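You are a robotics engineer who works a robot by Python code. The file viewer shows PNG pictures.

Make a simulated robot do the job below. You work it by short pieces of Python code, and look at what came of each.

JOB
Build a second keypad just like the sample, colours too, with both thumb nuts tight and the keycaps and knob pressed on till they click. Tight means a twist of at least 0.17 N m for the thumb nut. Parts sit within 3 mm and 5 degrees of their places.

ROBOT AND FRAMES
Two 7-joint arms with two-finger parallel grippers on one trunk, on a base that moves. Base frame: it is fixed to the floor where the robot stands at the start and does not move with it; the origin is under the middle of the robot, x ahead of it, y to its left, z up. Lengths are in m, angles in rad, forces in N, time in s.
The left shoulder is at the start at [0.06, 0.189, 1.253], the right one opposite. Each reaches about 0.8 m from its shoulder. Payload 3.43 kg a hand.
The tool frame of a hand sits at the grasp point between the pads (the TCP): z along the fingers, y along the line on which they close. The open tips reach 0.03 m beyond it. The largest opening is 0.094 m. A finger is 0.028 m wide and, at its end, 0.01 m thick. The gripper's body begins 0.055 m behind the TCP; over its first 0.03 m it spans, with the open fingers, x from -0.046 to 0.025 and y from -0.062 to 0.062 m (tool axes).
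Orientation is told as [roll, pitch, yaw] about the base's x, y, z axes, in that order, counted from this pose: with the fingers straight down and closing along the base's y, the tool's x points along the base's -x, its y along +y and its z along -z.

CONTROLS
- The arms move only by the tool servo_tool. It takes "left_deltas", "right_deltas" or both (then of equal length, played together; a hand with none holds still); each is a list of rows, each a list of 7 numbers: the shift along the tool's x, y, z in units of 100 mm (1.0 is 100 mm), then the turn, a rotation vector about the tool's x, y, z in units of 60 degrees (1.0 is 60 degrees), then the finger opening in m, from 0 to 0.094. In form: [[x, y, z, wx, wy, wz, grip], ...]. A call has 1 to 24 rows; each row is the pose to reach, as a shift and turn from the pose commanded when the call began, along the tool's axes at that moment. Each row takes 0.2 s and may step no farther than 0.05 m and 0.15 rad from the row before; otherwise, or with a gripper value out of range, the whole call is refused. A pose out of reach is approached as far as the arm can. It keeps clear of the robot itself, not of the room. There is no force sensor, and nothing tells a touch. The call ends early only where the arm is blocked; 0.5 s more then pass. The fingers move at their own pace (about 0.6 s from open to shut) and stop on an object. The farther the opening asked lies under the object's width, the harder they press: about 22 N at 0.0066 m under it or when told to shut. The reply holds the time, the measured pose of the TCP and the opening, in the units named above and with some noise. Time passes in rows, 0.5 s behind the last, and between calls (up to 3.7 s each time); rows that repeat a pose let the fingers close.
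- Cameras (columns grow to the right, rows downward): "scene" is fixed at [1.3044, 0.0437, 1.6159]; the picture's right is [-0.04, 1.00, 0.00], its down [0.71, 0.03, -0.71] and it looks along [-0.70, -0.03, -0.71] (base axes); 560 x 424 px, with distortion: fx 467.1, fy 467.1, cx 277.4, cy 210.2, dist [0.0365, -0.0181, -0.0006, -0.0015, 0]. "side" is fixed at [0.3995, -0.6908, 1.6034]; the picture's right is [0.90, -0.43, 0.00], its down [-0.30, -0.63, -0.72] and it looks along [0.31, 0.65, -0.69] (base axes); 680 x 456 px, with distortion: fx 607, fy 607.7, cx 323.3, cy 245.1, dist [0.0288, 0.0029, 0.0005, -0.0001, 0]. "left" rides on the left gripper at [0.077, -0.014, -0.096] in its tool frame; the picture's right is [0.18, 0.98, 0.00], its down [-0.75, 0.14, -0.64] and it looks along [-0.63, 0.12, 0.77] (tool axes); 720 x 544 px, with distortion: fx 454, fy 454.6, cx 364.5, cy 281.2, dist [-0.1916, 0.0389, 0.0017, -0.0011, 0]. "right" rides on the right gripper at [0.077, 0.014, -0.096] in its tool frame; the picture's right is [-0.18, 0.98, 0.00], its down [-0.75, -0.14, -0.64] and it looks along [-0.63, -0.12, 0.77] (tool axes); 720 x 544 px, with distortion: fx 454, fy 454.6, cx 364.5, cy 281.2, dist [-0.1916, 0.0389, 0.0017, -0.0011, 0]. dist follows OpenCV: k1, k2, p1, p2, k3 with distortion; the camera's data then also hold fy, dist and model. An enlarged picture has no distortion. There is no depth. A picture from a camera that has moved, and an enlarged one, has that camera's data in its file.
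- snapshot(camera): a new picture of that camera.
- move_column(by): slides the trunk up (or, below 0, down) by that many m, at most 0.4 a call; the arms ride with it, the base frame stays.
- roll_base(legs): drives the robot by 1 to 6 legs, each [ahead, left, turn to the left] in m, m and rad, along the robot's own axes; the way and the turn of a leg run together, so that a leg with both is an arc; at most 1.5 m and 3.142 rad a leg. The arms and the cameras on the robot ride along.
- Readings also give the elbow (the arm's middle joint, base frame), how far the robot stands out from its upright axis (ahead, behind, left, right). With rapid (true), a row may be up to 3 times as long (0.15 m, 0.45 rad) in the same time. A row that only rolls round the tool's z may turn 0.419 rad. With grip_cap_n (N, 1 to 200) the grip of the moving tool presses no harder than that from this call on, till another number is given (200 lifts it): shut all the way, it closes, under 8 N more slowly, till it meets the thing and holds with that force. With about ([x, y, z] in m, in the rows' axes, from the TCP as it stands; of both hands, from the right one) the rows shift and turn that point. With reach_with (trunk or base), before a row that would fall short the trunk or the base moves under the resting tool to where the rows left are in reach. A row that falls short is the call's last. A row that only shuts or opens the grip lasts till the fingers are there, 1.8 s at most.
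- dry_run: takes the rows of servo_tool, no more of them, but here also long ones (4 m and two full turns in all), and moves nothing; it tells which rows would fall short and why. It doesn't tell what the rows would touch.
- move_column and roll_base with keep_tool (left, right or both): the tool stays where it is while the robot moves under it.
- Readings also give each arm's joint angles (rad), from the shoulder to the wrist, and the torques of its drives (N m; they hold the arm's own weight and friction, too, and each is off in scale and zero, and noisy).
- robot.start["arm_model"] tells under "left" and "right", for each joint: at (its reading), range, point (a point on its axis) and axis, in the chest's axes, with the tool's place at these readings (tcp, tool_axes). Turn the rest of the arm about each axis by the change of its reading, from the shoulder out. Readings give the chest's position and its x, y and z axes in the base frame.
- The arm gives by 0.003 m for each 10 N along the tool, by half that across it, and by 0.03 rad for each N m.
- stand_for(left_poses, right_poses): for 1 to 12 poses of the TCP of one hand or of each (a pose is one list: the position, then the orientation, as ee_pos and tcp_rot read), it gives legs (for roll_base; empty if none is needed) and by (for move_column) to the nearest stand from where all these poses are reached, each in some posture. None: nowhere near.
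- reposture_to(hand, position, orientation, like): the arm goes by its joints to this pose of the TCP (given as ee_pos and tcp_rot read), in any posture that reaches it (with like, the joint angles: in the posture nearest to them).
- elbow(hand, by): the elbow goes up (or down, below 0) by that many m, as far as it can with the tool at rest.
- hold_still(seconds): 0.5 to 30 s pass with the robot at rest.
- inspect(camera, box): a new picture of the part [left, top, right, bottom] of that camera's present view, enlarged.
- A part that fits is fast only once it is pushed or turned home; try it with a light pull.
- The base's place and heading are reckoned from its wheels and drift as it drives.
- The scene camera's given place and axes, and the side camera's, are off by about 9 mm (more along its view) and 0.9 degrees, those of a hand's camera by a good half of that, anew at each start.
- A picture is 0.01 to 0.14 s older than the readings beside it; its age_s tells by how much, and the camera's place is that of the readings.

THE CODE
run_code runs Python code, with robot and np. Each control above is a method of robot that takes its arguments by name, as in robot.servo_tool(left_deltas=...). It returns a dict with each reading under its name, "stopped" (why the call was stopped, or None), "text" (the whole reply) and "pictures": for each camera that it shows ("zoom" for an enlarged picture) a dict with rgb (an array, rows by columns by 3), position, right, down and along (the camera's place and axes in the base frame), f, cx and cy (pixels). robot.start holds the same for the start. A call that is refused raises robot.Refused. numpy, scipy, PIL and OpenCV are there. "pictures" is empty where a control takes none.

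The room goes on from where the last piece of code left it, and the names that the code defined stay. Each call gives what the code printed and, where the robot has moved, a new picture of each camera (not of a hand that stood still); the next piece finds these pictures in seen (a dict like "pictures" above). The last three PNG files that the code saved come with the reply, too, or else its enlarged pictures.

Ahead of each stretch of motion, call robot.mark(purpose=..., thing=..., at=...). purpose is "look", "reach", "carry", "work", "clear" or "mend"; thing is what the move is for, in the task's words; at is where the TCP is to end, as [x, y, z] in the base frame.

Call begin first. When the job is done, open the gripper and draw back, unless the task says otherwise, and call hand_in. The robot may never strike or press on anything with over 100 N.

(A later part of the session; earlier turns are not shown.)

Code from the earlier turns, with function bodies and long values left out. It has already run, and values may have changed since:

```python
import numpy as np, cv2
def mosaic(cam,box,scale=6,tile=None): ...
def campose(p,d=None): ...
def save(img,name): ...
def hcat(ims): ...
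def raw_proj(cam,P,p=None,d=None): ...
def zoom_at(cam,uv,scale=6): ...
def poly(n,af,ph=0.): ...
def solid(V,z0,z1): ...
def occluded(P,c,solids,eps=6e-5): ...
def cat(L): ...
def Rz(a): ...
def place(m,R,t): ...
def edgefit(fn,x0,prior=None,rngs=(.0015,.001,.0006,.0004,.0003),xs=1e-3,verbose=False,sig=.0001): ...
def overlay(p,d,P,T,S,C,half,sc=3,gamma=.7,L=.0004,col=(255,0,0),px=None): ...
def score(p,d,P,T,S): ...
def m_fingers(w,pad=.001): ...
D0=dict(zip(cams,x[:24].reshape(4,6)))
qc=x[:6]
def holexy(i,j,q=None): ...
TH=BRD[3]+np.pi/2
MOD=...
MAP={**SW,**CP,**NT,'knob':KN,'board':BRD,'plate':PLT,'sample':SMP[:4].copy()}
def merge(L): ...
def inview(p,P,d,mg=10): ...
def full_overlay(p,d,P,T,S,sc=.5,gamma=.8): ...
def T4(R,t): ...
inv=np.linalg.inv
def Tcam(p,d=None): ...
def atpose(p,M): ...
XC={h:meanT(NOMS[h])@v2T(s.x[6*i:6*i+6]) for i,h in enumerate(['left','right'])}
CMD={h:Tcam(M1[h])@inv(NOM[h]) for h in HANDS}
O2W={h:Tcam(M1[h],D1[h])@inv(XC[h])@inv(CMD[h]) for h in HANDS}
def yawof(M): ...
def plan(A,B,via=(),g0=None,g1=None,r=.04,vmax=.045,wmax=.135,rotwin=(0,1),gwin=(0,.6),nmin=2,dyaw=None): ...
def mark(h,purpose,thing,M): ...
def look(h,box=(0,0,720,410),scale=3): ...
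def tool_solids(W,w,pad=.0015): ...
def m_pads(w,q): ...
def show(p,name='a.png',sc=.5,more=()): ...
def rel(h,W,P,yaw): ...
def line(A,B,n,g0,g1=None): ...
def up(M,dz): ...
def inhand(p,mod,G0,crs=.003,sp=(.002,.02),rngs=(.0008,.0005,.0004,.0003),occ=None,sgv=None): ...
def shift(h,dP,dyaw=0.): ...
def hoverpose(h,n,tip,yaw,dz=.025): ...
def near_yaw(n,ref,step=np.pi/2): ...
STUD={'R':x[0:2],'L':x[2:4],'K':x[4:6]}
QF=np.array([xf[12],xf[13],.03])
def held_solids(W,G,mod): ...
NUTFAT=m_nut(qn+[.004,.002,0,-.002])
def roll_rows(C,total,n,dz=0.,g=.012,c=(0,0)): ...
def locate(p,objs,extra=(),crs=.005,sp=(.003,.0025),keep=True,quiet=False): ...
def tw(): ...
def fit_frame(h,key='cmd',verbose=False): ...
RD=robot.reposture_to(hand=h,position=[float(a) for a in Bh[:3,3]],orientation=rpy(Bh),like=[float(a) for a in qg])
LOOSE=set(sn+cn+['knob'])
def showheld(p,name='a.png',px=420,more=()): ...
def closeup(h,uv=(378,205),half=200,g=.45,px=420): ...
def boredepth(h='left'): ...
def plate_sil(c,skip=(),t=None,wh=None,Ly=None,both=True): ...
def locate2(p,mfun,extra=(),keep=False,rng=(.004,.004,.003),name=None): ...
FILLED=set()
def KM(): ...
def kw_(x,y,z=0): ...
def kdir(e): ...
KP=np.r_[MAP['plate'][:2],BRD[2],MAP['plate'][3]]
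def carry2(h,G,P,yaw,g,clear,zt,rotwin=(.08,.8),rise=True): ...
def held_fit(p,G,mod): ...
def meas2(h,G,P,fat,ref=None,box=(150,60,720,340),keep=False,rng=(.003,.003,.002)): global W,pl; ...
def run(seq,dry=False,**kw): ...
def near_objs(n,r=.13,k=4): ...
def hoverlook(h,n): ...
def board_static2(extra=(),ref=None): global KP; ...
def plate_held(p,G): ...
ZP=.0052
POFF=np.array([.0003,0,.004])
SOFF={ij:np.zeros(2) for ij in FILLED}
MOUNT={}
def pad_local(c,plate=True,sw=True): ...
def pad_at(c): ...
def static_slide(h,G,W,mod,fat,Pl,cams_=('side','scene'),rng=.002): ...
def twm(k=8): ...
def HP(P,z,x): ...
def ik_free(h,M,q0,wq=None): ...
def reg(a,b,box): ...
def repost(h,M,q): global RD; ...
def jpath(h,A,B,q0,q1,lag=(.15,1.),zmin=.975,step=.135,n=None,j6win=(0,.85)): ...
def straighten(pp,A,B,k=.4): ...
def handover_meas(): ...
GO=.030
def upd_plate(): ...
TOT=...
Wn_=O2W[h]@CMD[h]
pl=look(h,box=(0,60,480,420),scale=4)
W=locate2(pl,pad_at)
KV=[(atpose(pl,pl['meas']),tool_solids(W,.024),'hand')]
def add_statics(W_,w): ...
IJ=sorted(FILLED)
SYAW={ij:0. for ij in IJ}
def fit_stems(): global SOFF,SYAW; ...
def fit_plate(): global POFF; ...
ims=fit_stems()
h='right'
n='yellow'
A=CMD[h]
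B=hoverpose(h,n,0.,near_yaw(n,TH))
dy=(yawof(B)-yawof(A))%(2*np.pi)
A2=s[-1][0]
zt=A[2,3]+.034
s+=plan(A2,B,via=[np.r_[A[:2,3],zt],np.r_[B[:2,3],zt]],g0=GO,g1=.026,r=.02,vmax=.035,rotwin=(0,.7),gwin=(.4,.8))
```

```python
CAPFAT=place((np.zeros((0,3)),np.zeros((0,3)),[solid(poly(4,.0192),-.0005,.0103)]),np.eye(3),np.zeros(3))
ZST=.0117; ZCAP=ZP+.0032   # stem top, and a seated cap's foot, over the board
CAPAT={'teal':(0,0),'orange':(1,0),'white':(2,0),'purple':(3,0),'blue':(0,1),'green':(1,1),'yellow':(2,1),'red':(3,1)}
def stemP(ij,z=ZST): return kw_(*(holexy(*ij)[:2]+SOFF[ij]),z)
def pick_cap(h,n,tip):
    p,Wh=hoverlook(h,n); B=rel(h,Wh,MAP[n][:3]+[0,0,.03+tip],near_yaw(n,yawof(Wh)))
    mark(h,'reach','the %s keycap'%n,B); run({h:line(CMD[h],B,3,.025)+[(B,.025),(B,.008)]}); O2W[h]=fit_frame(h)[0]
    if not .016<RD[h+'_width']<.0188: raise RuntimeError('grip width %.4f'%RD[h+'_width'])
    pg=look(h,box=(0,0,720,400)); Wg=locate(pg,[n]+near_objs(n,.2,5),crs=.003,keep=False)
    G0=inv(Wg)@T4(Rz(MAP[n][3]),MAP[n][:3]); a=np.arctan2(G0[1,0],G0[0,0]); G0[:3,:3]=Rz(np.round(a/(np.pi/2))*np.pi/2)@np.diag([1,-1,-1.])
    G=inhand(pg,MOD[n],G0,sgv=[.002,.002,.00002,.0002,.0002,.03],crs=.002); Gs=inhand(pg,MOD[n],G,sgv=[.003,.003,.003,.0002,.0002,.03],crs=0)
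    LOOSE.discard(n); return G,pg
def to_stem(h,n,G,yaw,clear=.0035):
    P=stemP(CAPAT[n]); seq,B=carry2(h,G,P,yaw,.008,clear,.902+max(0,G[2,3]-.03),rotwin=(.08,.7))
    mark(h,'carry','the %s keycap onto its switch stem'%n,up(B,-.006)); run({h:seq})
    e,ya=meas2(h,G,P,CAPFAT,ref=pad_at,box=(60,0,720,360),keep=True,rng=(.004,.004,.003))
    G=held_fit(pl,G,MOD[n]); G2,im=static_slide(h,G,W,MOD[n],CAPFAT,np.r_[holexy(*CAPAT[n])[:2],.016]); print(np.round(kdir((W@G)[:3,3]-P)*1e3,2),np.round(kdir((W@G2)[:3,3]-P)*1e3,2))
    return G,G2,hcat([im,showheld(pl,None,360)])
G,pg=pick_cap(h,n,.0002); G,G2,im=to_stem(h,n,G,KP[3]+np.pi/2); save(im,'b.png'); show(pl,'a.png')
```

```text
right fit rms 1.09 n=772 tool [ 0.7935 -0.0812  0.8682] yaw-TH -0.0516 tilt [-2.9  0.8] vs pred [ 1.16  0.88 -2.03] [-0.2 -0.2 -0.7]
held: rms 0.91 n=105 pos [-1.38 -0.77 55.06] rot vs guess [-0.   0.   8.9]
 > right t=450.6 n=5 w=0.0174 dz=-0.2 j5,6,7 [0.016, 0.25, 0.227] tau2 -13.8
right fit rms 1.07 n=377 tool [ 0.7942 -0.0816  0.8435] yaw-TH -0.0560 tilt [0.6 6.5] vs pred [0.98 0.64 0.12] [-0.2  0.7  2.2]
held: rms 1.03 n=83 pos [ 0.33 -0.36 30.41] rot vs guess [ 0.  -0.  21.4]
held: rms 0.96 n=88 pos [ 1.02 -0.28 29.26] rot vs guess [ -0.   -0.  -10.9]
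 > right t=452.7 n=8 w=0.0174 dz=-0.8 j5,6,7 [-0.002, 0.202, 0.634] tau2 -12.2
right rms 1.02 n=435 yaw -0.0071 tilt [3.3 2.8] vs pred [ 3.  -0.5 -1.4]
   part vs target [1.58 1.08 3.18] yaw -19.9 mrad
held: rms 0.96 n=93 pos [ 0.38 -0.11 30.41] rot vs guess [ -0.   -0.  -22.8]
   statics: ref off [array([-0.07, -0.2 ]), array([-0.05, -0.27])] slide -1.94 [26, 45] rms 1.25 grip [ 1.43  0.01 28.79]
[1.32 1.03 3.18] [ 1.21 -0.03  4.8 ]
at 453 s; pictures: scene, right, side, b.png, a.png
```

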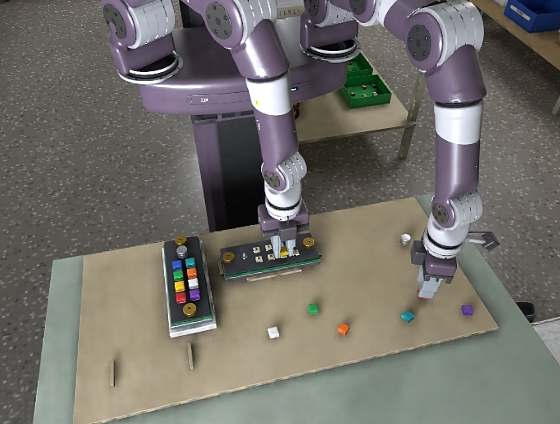

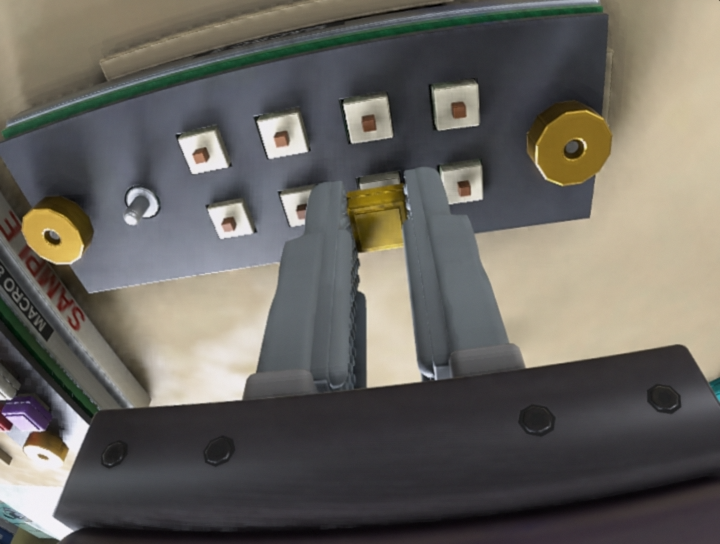

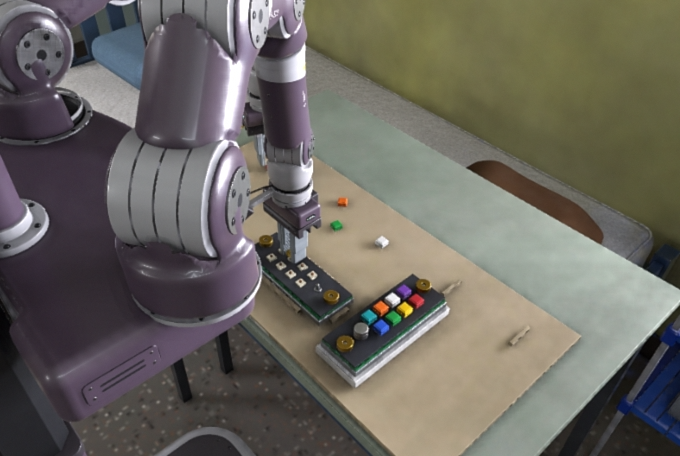

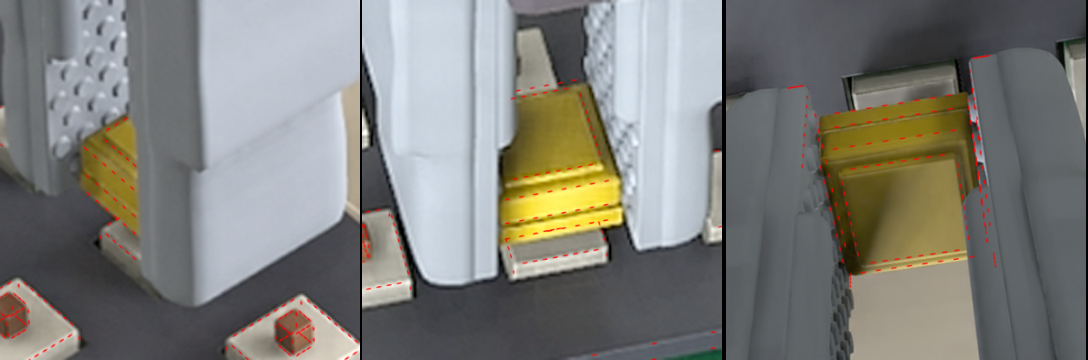

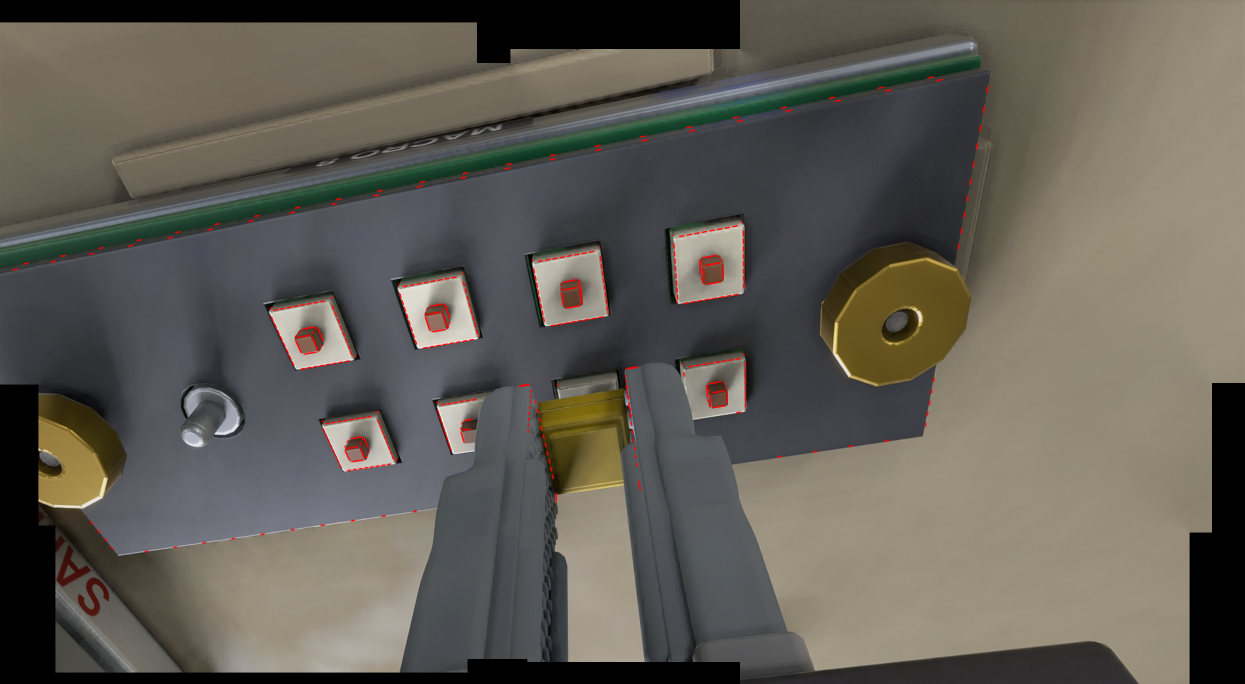

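```python
def slide_scan(h,G,W,mod,Pl,ts=(-.002,-.001,0,.001),c='scene',px=380):
    S=tool_solids(W,RD[h+'_width']+.001,.0003); M=W@G; cam=(W@XC[h])[:3,3]; r=(M@[0,0,.005,1])[:3]-cam; r/=np.linalg.norm(r)
    z=zoom_at(c,raw_proj(c,kw_(*Pl),d=D0[c])[0]); kp=pad_at(campose(z,D0[c])[1]); held=held_solids(W,G,CAPFAT)
    xp=edgefit(lambda x:[(z,D0[c],kp[0]+np.r_[x,0],kp[1],list(kp[2])+S+held)],np.zeros(2),lambda x:x/.001,rngs=(.001,.0006,.0004)); o=np.r_[xp,0]
    f=lambda t:(z,D0[c],*place(mod,M[:3,:3],M[:3,3]+o+r*t)[:2],place(mod,M[:3,:3],M[:3,3]+o+r*t)[2]+S)
    print([(round(t*1e3,1),round(float(score(*f(t))),1)) for t in np.arange(-.0024,.0025,.0002)])
    pads=place(m_pads(RD[h+'_width'],QF),W[:3,:3],W[:3,3]+o)
    return hcat([overlay(z,D0[c],np.vstack([f(t)[2],pads[0]]),np.vstack([f(t)[3],pads[1]]),f(t)[4][:2],M[:3,3]+[0,0,.004],.016,px=px,L=.0002) for t in ts])
save(slide_scan(h,G,W,MOD[n],np.r_[holexy(2,1)[:2],.016]),'a.png'); save(hcat([showheld(pl,None,700),closeup(h,px=700,g=.6)]),'b.png')
```

```text
[(np.float64(-2.4), 6.9), (np.float64(-2.2), 7.6), (np.float64(-2.0), 8.3), (np.float64(-1.8), 8.2), (np.float64(-1.6), 7.8), (np.float64(-1.4), 7.5), (np.float64(-1.2), 7.5), (np.float64(-1.0), 7.7), (np.float64(-0.8), 7.5), (np.float64(-0.6), 7.0), (np.float64(-0.4), 6.2), (np.float64(-0.2), 5.6), (np.float64(0.0), 5.8), (np.float64(0.2), 6.0), (np.float64(0.4), 6.2), (np.float64(0.6), 6.4), (np.float64(0.8), 6.7), (np.float64(1.0), 6.7), (np.float64(1.2), 6.7), (np.float64(1.4), 6.2), (np.float64(1.6), 5.7), (np.float64(1.8), 5.1), (np.float64(2.0), 5.2), (np.float64(2.2), 5.1), (np.float64(2.4), 4.7)]
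at 453 s; pictures: a.png, b.png
```

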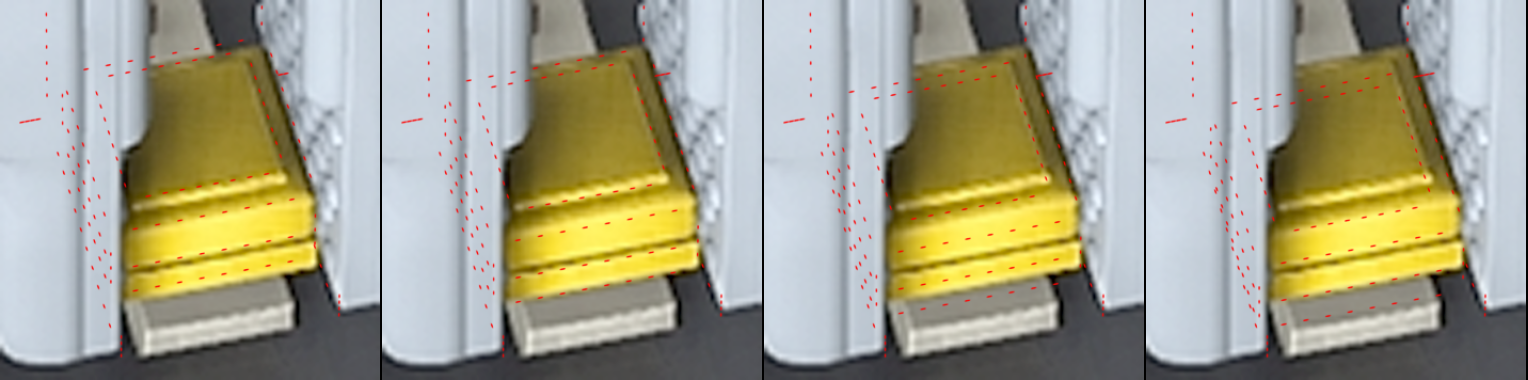

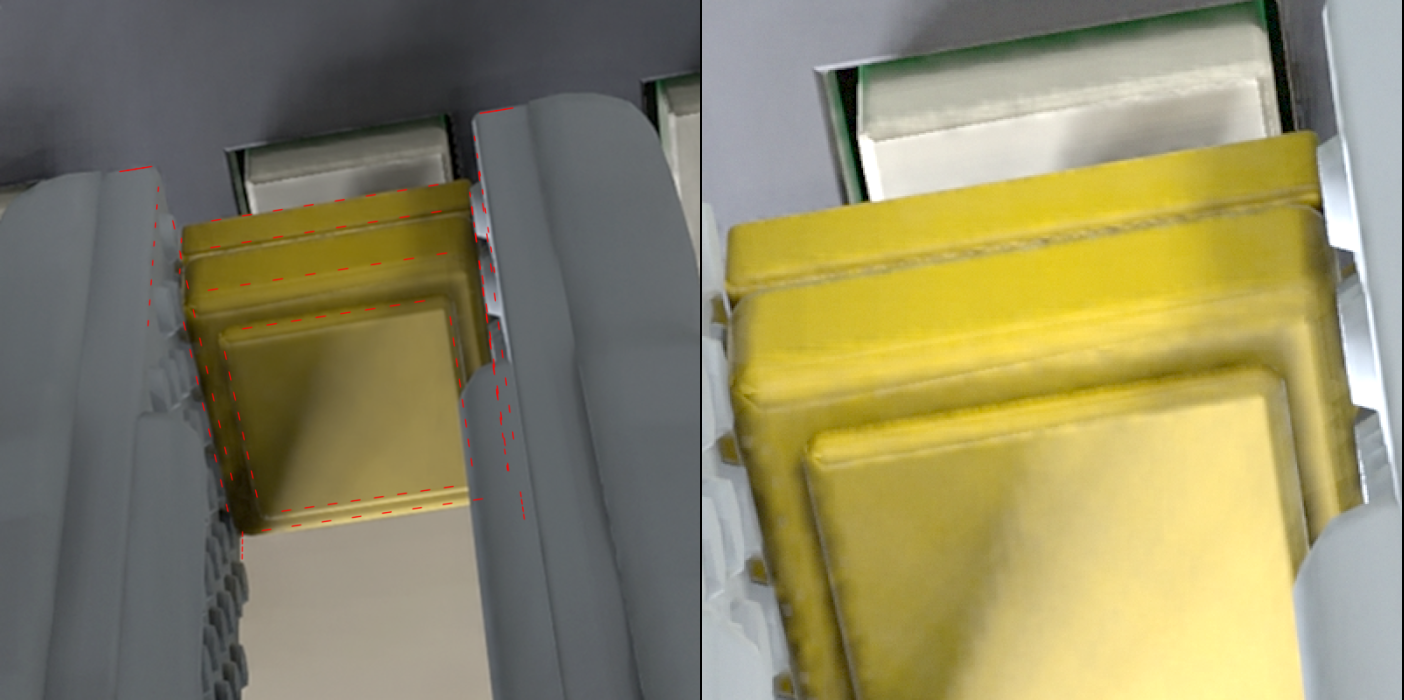

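```python
def cap_sil(c,ch=.00012):
    w,h2=qc[0]/2,qc[3]; L=[]; t=np.linspace(-.8,.8,14)*w
    for nx,ny in ((1,0),(-1,0),(0,1),(0,-1)):
        nrm=np.array([nx,ny,0.]); tg=np.array([-ny,nx,0.]); near=(c-nrm*w)@nrm>0
        L.append((nrm*(w-ch)+np.outer(t,tg)+[0,0,ch if near else h2-2*ch],np.tile(tg,(14,1))))
    return (*cat(L),[])
def cap_slide(h,G,W,ij,cams_=('side','scene'),rng=.002):
    S=tool_solids(W,RD[h+'_width']+.001,.0005); M=W@G; held=held_solids(W,G,CAPFAT); cam=(W@XC[h])[:3,3]; r=(M@[0,0,.005,1])[:3]-cam; r/=np.linalg.norm(r); Z=[]
    for c in cams_:
        z=zoom_at(c,raw_proj(c,kw_(*holexy(*ij)[:2],.014),d=D0[c])[0]); cp=campose(z,D0[c])[1]; kp=pad_at(cp)
        xp=edgefit(lambda x:[(z,D0[c],kp[0]+np.r_[x,0],kp[1],list(kp[2])+S+held)],np.zeros(2),lambda x:x/.001,rngs=(.001,.0006,.0004)); m=cap_sil((inv(M)@np.r_[cp,1])[:3])
        v=~occluded(m[0]@M[:3,:3].T+M[:3,3],cp,S+list(kp[2])[:0]); Z.append((z,D0[c],np.r_[xp,0],kp,(m[0][v],m[1][v],[])))
    def fn(t): return [(z,d,*place(m,M[:3,:3],M[:3,3]+o+r*t)) for z,d,o,kp,m in Z if len(m[0])>3]
    ts=np.arange(-rng,rng+1e-9,.0002); sc=[sum(score(*f) for f in fn(t)) for t in ts]; t0=ts[np.argmax(sc)]
    t=edgefit(lambda x:fn(x[0]),[t0],rngs=(.0004,.0003))[0]; G2=G.copy(); G2[:3,3]+=W[:3,:3].T@r*t
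    print('   statics: slide %.2f'%(t*1e3),edgefit.last['n'],'rms %.2f'%edgefit.last['rms'],'grip',np.round(G2[:3,3]*1e3,2),'scores',np.round(sc[::2]))
    return G2,hcat([overlay(*f,M[:3,3]+[0,0,.003],.018,px=360,L=.0002) for f in fn(t)])
G2,im=cap_slide(h,G,W,(2,1)); P=stemP((2,1)); print(kdir((W@G2)[:3,3]-P)*1e3); save(im,'a.png')
```

```text
statics: slide -1.48 [15, 38] rms 1.38 grip [ 1.17 -0.02 29.17] scores [16. 17. 17. 16. 14. 12. 11. 10. 10. 11. 11.]
[1.2428 0.2411 4.4203]
at 453 s; pictures: a.png
```

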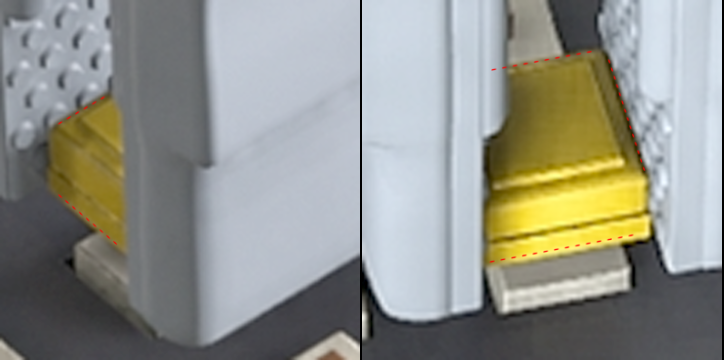

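```python
G[:3,3]=[.00108,-.00003,.0293]; e=(W@G)[:3,3]-P; BOX=(60,0,720,360)
def cm(): 
    e,ya=meas2(h,G,P,CAPFAT,ref=pad_at,box=BOX); return e,ya
B=shift(h,[-e[0],-e[1],.0012-e[2]]); run({h:line(CMD[h],B,2,.008)}); e,ya=cm()
if np.abs(e[:2]).max()<.0006:
    B=shift(h,[-e[0]*.8,-e[1]*.8,-.002-e[2]]); run({h:line(CMD[h],B,2,.008)}); e,ya=cm()
G3=held_fit(pl,G,MOD[n]); G2,im=cap_slide(h,G3,W,(2,1)); save(hcat([im,showheld(pl,None,360)]),'a.png')
```

```text
> right t=454.0 n=2 w=0.0174 dz=0.0 j5,6,7 [0.0, 0.199, 0.632] tau2 -12.8
right rms 1.03 n=426 yaw -0.0069 tilt [4.6 1.1] vs pred [ 2.8  2.5 -1.3]
   part vs target [0.87 0.29 1.41] yaw 3.1 mrad
held: rms 0.98 n=93 pos [ 0.95 -0.16 29.3 ] rot vs guess [-0. -0.  4.]
   statics: slide -1.72 [16, 35] rms 1.30 grip [ 1.88 -0.06 27.85] scores [14. 15. 15. 14. 15. 15. 14. 13. 12. 12. 10.]
at 454 s; pictures: scene, side, a.png
```

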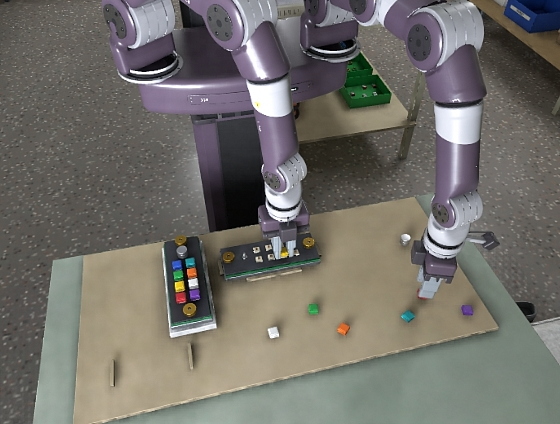

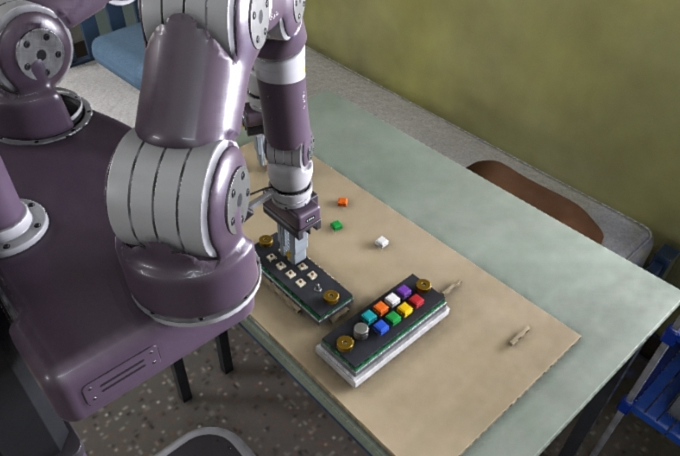

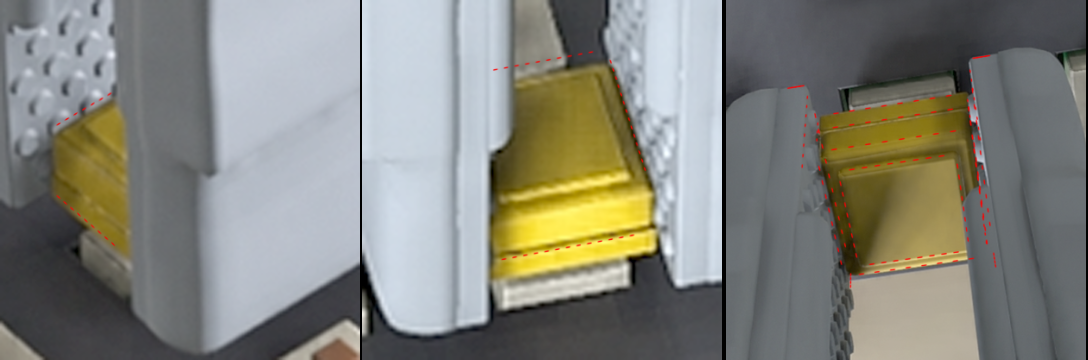

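```python
B=shift(h,[-e[0],-e[1],-.0005]); run({h:[(B,.008)]}); e,ya=cm()
if np.abs(e[:2]).max()<.0005:
    B=shift(h,[-e[0]*.6,-e[1]*.6,-.002-e[2]]); run({h:line(CMD[h],B,2,.008)}); e,ya=cm()
G3=held_fit(pl,G,MOD[n]); G2,im=cap_slide(h,G3,W,(2,1),rng=.0006); save(hcat([im,showheld(pl,None,360)]),'a.png')
```

```text
> right t=454.7 n=1 w=0.0174 dz=0.2 j5,6,7 [-0.003, 0.201, 0.639] tau2 -12.1
right rms 1.00 n=420 yaw -0.0066 tilt [4.4 1.2] vs pred [ 1.4  1.1 -1.9]
   part vs target [-1.    0.22  0.68] yaw 3.3 mrad
held: rms 1.00 n=93 pos [ 0.95 -0.15 29.3 ] rot vs guess [-0.  -0.   1.8]
   statics: slide 0.17 [15, 37] rms 1.17 grip [ 0.86 -0.16 29.44] scores [16. 18. 18. 17.]
at 455 s; pictures: scene, side, a.png
```

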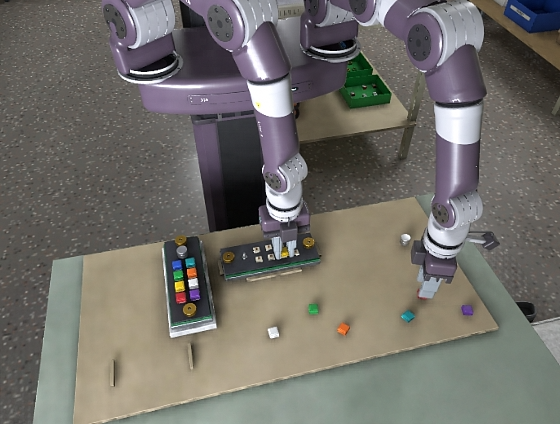

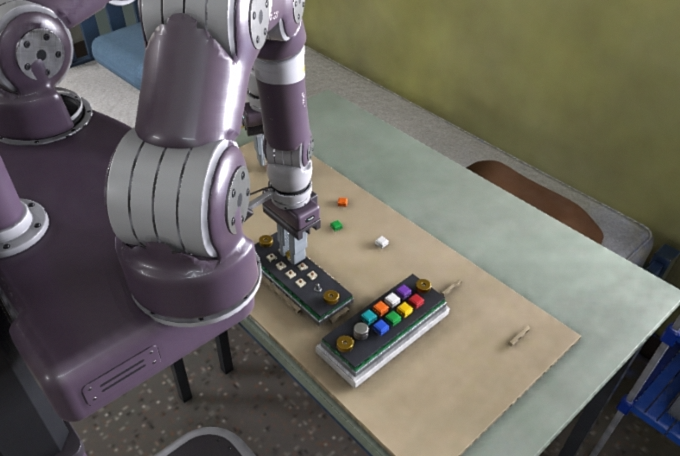

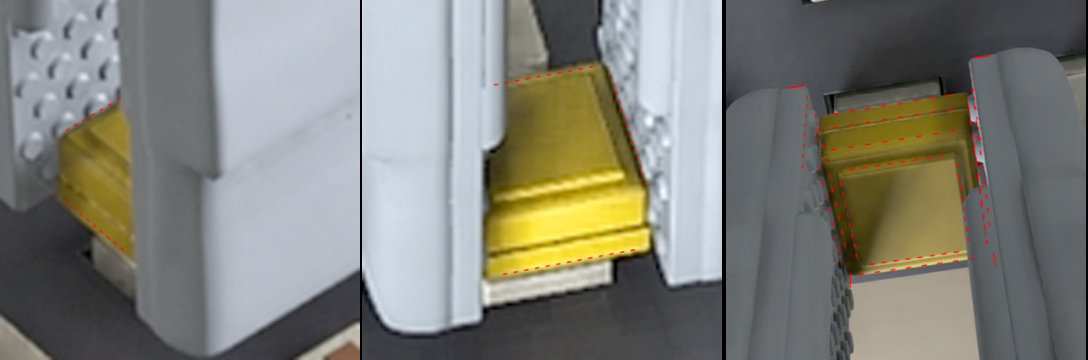

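```python
B0=shift(h,[-e[0],-e[1],.0002]); B=shift(h,[-e[0],-e[1],-.002-e[2]]); run({h:[(B0,.008),(B0,.008)]+line(B0,B,2,.008)}); e,ya=cm()
G3=held_fit(pl,G,MOD[n]); G2,im=cap_slide(h,G3,W,(2,1),rng=.0008); save(hcat([im,showheld(pl,None,360)]),'a.png')
```

```text
> right t=455.8 n=4 w=0.0174 dz=0.4 j5,6,7 [-0.003, 0.194, 0.641] tau2 -12.1
right rms 1.04 n=406 yaw -0.0074 tilt [3.7 1. ] vs pred [ 3.2  0.5 -0.4]
   part vs target [-0.51 -1.01 -2.08] yaw 2.5 mrad
held: rms 0.91 n=94 pos [ 1.   -0.15 29.3 ] rot vs guess [-0.  -0.  -0.6]
   statics: slide -0.00 [16, 37] rms 1.57 grip [ 1.   -0.15 29.3 ] scores [16. 17. 17. 16. 15.]
at 456 s; pictures: scene, side, a.png
```

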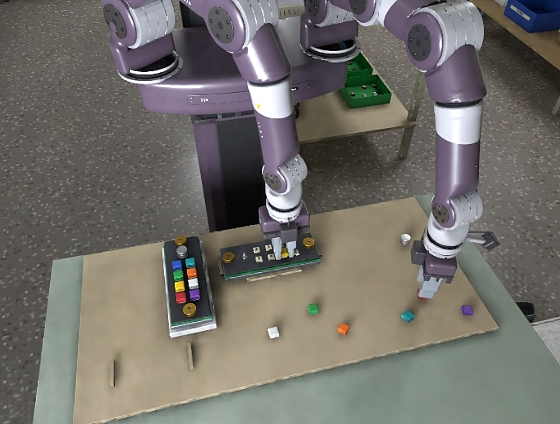

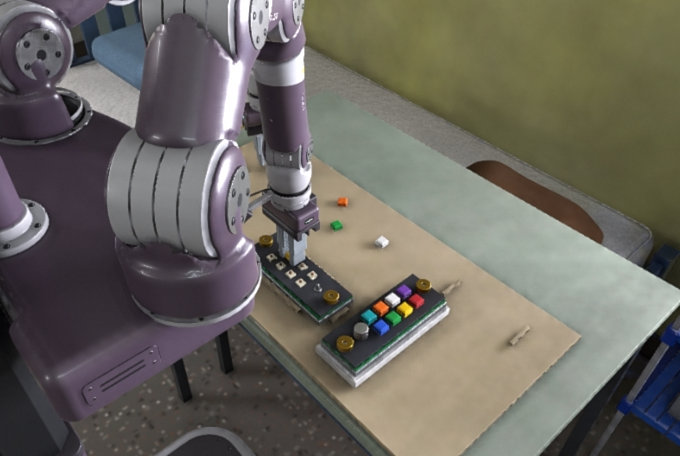

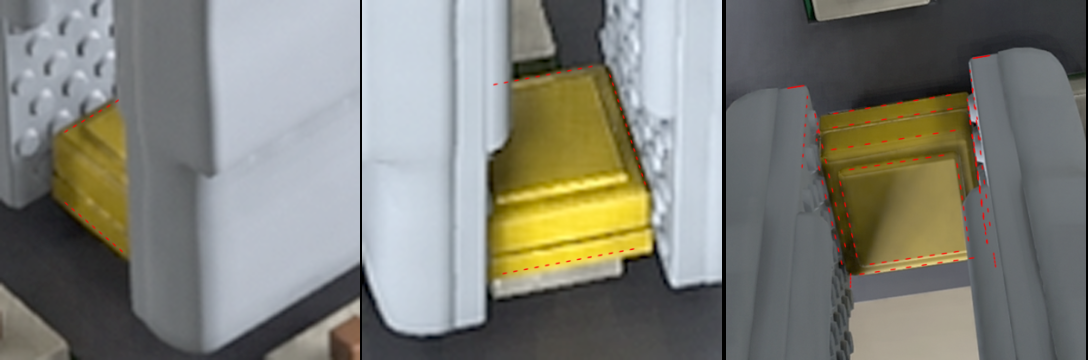

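```python
mark(h,'work','press the yellow keycap on till it clicks',up(CMD[h],-.003))
B0=shift(h,[-e[0]*.8,-e[1]*.8,-.0004]); B=shift(h,[-e[0]*.8,-e[1]*.8,-.0045-e[2]]); run({h:[(B0,.008)]+line(B0,B,2,.008)}); e,ya=cm()
G3=held_fit(pl,G,MOD[n]); G2,im=cap_slide(h,G3,W,(2,1),rng=.0008); save(hcat([im,showheld(pl,None,360)]),'a.png'); print(RD[h+'_joint torques'],'cmd z %.2f'%(((O2W[h]@CMD[h])[2,3]-W[2,3])*1e3))
```

```text
> right t=456.5 n=3 w=0.0174 dz=-1.6 j5,6,7 [0.002, 0.194, 0.632] tau2 -11.0
right rms 1.04 n=405 yaw -0.0073 tilt [3.4 1.8] vs pred [ 3.3  0.9 -0.8]
   part vs target [ 0.14 -0.63 -3.24] yaw 2.6 mrad
held: rms 0.98 n=94 pos [ 1.   -0.17 29.3 ] rot vs guess [-0.  -0.   3.9]
   statics: slide -0.18 [16, 37] rms 1.66 grip [ 1.09 -0.16 29.14] scores [16. 17. 17. 17. 16.]
[1.26, -10.97, -6.51, -1.83, -0.11, -0.28, 0.01] cmd z -0.84
at 457 s; pictures: scene, side, a.png
```

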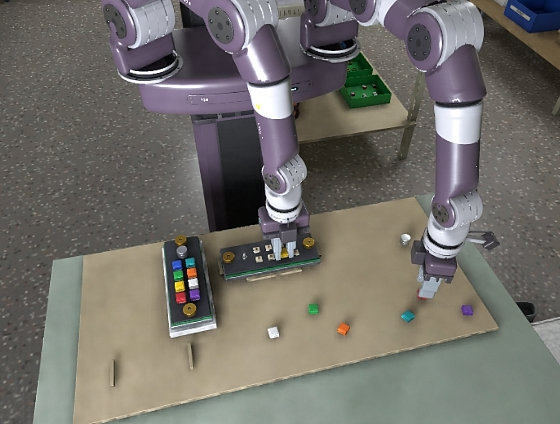

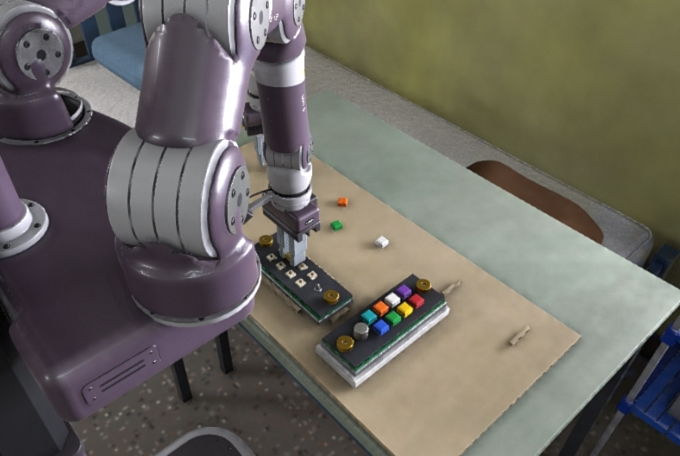

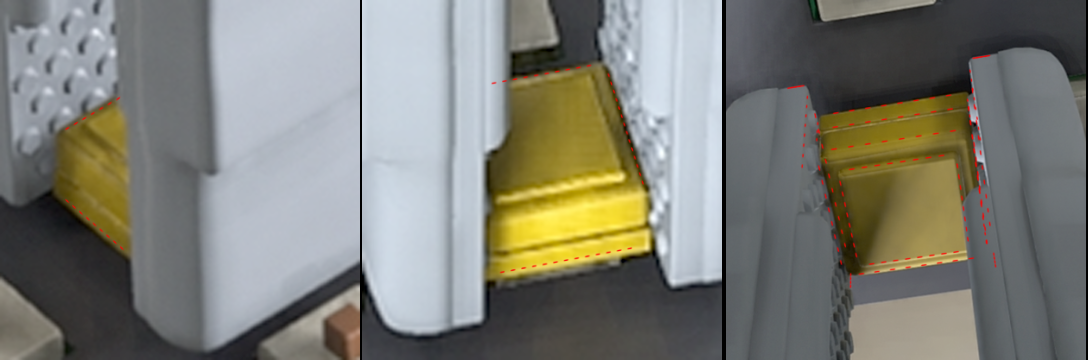

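```python
Cn=up(CMD[h],.0016)   # neutral
B=shift(h,[0,0,-.0055]); run({h:line(CMD[h],B,3,.008)}); e,ya=cm()
G3=inhand(pl,MOD[n],G,sgv=[.0002,.001,.002,.0002,.02,.02],crs=.002); save(showheld(pl,None,360),'a.png'); print(RD[h+'_joint torques'],np.round(kdir((W@G3)[:3,3]-P)*1e3,2))
```

```text
> right t=457.3 n=3 w=0.0174 dz=-7.0 j5,6,7 [0.003, 0.201, 0.628] tau2 -6.9
right rms 0.98 n=402 yaw -0.0063 tilt [2.6 3.4] vs pred [ 3.4  0.8 -0.8]
   part vs target [ 0.01 -0.39 -3.31] yaw 3.6 mrad
held: rms 0.85 n=94 pos [ 1.23 -0.14 28.81] rot vs guess [ -0.  -10.2  -0.8]
[0.96, -6.91, -4.66, -2.13, 0.13, -0.93, -0.12] [ 0.12 -0.54 -2.82]
at 457 s; pictures: scene, side, a.png
```

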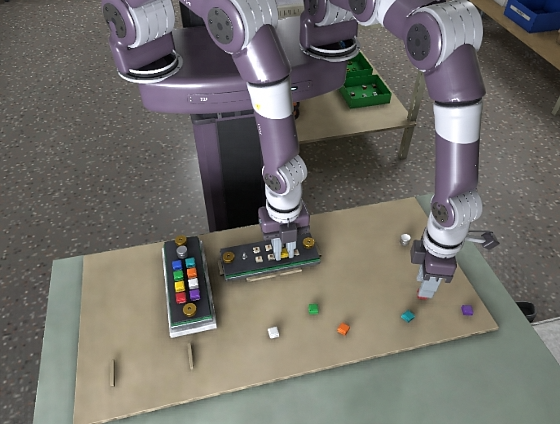

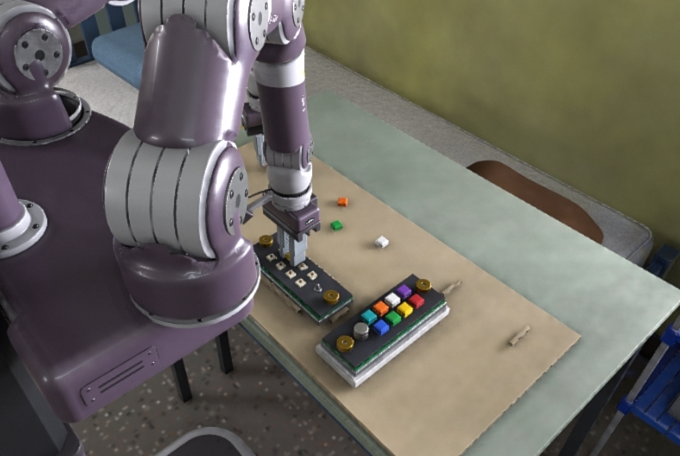

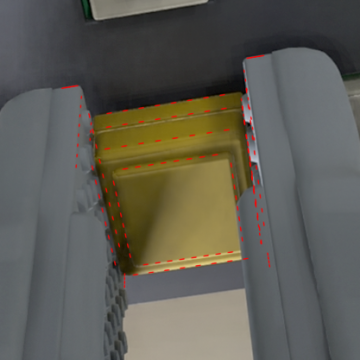

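```python
B=up(Cn,.0018); run({h:line(CMD[h],B,3,.008)}); e,ya=cm()
G3=inhand(pl,MOD[n],G,sgv=[.0002,.001,.002,.0002,.02,.02],crs=.002); save(showheld(pl,None,360),'a.png'); print(RD[h+'_joint torques'],np.round(kdir((W@G3)[:3,3]-P)*1e3,2))
```

```text
> right t=458.0 n=3 w=0.0174 dz=1.4 j5,6,7 [0.007, 0.199, 0.625] tau2 -14.9
right rms 1.11 n=405 yaw -0.0016 tilt [2.6 1.8] vs pred [ 3.1 -0.2 -0.3]
   part vs target [-0.18  0.15 -2.41] yaw 8.4 mrad
held: rms 0.93 n=92 pos [ 0.86 -0.14 29.3 ] rot vs guess [ -0.  -16.6   4.1]
[1.06, -14.91, -9.12, -2.24, -0.04, -0.14, -0.06] [-0.07  0.38 -2.41]
at 458 s; pictures: scene, side, a.png
```

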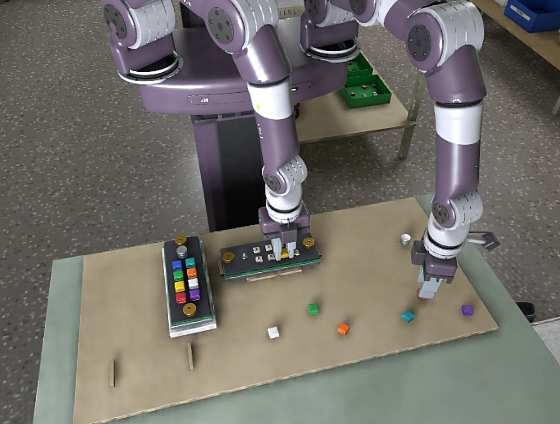

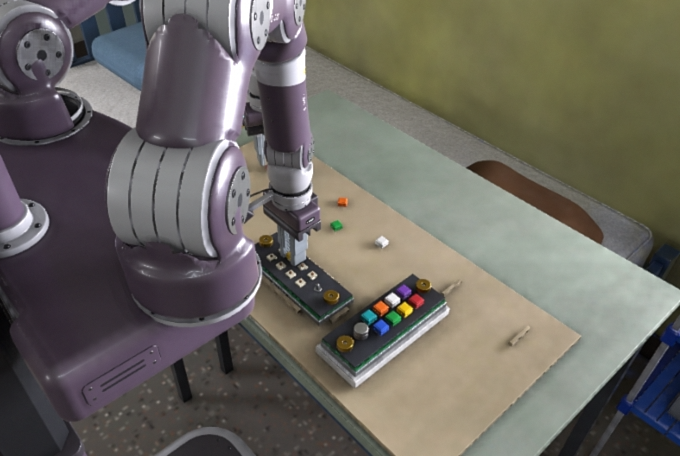

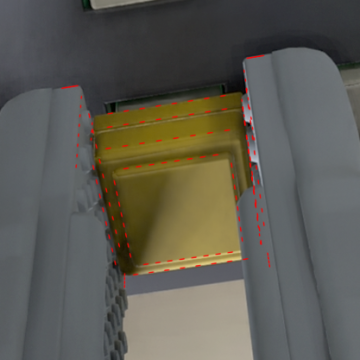

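```python
B=up(CMD[h],.0015); run({h:line(CMD[h],B,2,.008)}); e,ya=cm()
G3=inhand(pl,MOD[n],G,sgv=[.0002,.001,.002,.0002,.02,.02],crs=.002); print(RD[h+'_joint torques'],np.round(kdir((W@G3)[:3,3]-P)*1e3,2))
z=zoom_at('scene',raw_proj('scene',P,d=D0['scene'])[0]); save(hcat([showheld(pl,None,420),z['rgb']]),'a.png')
```

```text
> right t=458.7 n=2 w=0.0174 dz=-1.5 j5,6,7 [-0.002, 0.201, 0.634] tau2 -12.4
right rms 0.99 n=431 yaw -0.0057 tilt [4.3 2.1] vs pred [ 2.1  0.7 -0.5]
   part vs target [-0.07  1.32  1.46] yaw 4.2 mrad
held: rms 0.93 n=93 pos [ 0.66 -0.08 29.61] rot vs guess [ -0.  -18.4   1.7]
[0.42, -12.45, -7.59, -1.53, -0.02, 0.06, -0.05] [-0.02  1.74  1.15]
at 459 s; pictures: scene, right, side, a.png
```

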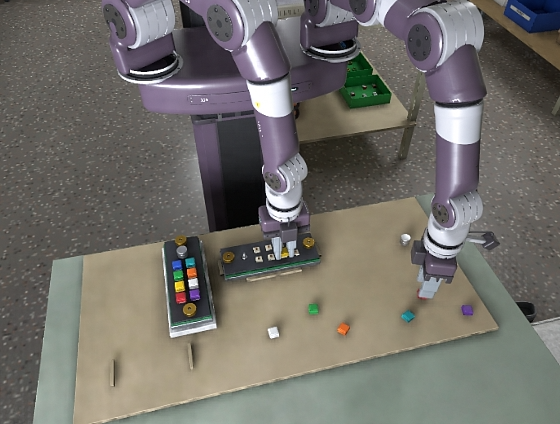

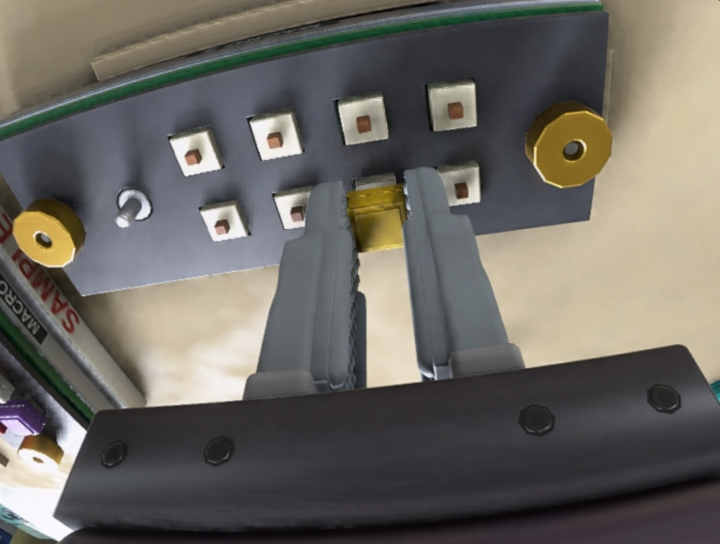

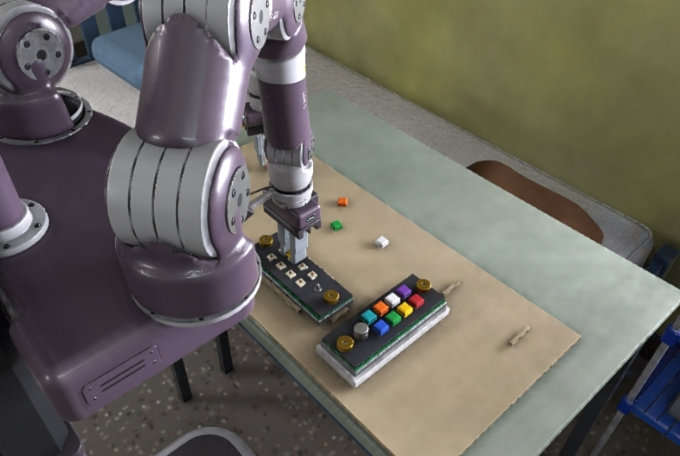

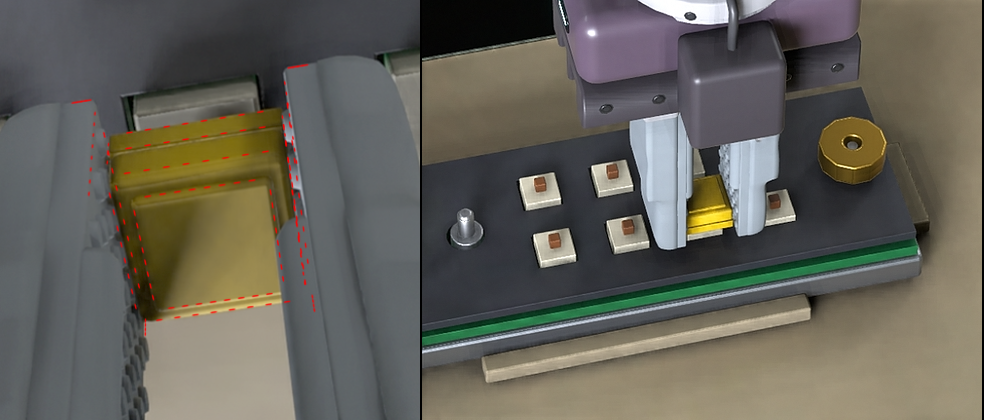

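```python
e=(W@G3)[:3,3]-P; G=G.copy(); G[:3,3]=[.0009,-.00012,.0294]; e=(W@G)[:3,3]-P
mark(h,'work','press the yellow keycap on till it clicks',up(CMD[h],-.005))
B0=shift(h,[-e[0],-e[1]*.7,-.0015]); B=shift(h,[-e[0],-e[1]*.7,-.0045]); run({h:[(B0,.008)]+line(B0,B,2,.008)}); e,ya=cm(); print(RD[h+'_joint torques'])
if e[2]<-.0008:
    B=shift(h,[-e[0]*.5,-e[1]*.5,-.0033-e[2]-.009]); run({h:line(CMD[h],B,4,.008)}); e,ya=cm(); print(RD[h+'_joint torques'])
G3=inhand(pl,MOD[n],G,sgv=[.0002,.001,.002,.0002,.02,.02],crs=.002); print(np.round(kdir((W@G3)[:3,3]-P)*1e3,2)); save(showheld(pl,None,360),'a.png')
```

```text
> right t=459.7 n=3 w=0.0174 dz=-1.1 j5,6,7 [-0.005, 0.19, 0.642] tau2 -11.2
right rms 1.02 n=395 yaw -0.0056 tilt [ 5.1 -0.9] vs pred [ 2.1  0.2 -1.5]
   part vs target [ 0.1  -0.73 -3.11] yaw 4.3 mrad
[0.26, -11.16, -6.39, -1.41, 0.08, 0.11, -0.08]
 > right t=460.6 n=4 w=0.0174 dz=-6.8 j5,6,7 [-0.003, 0.194, 0.639] tau2 -5.8
right rms 0.98 n=395 yaw -0.0055 tilt [ 5.6 -0.6] vs pred [ 2.6 -0.2 -1.3]
   part vs target [-0.42 -0.38 -5.45] yaw 4.4 mrad
[0.17, -5.79, -3.6, -1.31, 0.03, -0.5, -0.03]
held: rms 0.80 n=92 pos [ 0.88 -0.13 27.15] rot vs guess [-0.   0.6  1.2]
[-0.4  -0.37 -3.2 ]
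at 461 s; pictures: scene, right, side, a.png
```

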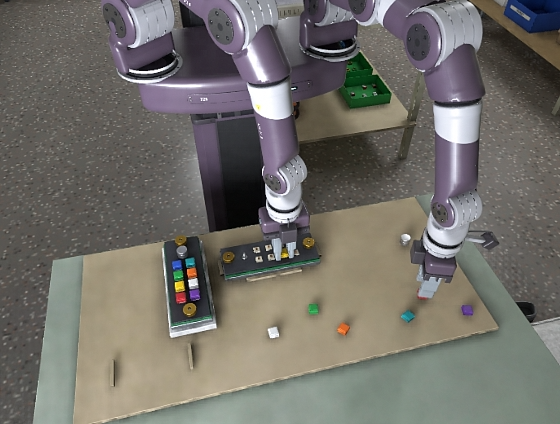

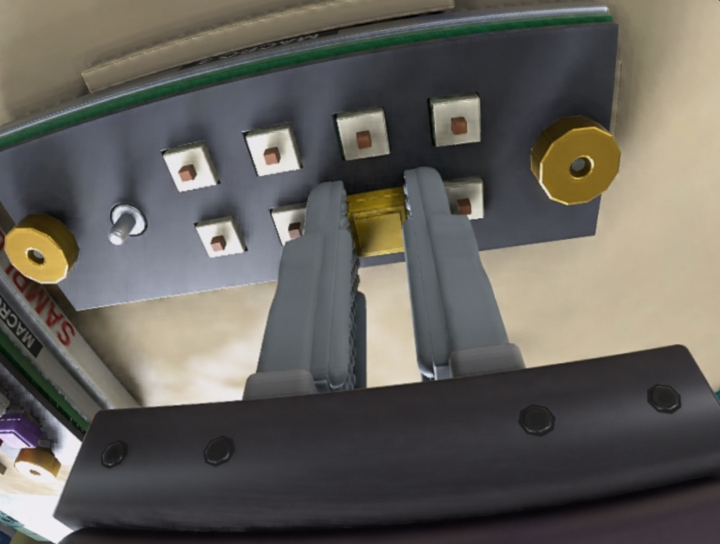

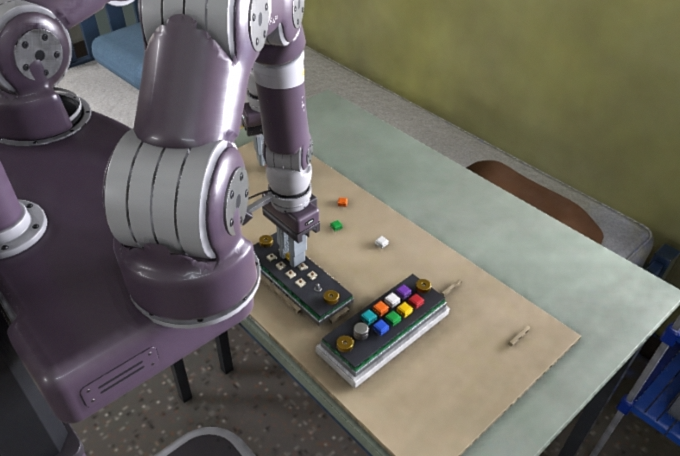

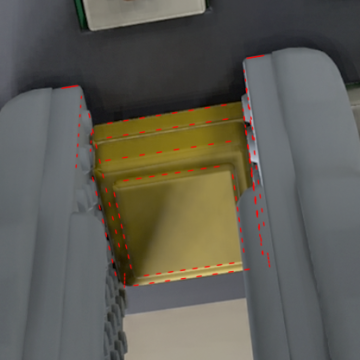

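```python
Cn=shift(h,[0,0,.0072]); B=up(Cn,.0045)
run({h:line(CMD[h],Cn,2,.008)+[(Cn,.008)]+line(Cn,B,3,.008)},grip_cap_n=3); e,ya=cm(); print(RD[h+'_joint torques'])
def cap_now(G,W):
    """the cap's pose, allowing that it slid along the fingers"""
    best=None
    for dz in np.arange(-.003,.0081,.001):
        G0=G.copy(); G0[2,3]+=dz; m=place(MOD[n],G0[:3,:3],G0[:3,3]); sc=max(score(atpose(pl,XC[h]),None,m[0]+[0,0,a],m[1],m[2]+m_fingers(pl['w']+.0016,0)[:4]) for a in (-.0004,-.0002,0,.0002,.0004))
        if best is None or sc>best[0]: best=(sc,G0)
    G3=inhand(pl,MOD[n],best[1],sgv=[.0002,.001,.002,.0002,.02,.02],crs=.001); print('   cap vs stem top',np.round(kdir((W@G3)[:3,3]-P)*1e3,2)); return G3
G4=cap_now(G3,W); z=zoom_at('scene',raw_proj('scene',P,d=D0['scene'])[0]); save(hcat([showheld(pl,None,420),z['rgb']]),'a.png')
```

```text
> right t=461.9 n=6 w=0.0180 dz=0.2 j5,6,7 [-0.003, 0.192, 0.637] tau2 -13.7
right rms 0.98 n=398 yaw -0.0049 tilt [2.9 2.2] vs pred [ 2.6  0.3 -1.2]
   part vs target [ 0.36 -1.35 -2.61] yaw 5.0 mrad
[0.57, -13.72, -7.9, -1.47, -0.05, 0.05, -0.03]
held: rms 0.80 n=90 pos [ 0.78  0.02 28.35] rot vs guess [-0.  -3.   0.2]
   cap vs stem top [ 0.22 -1.23 -1.56]
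at 462 s; pictures: scene, side, a.png
```

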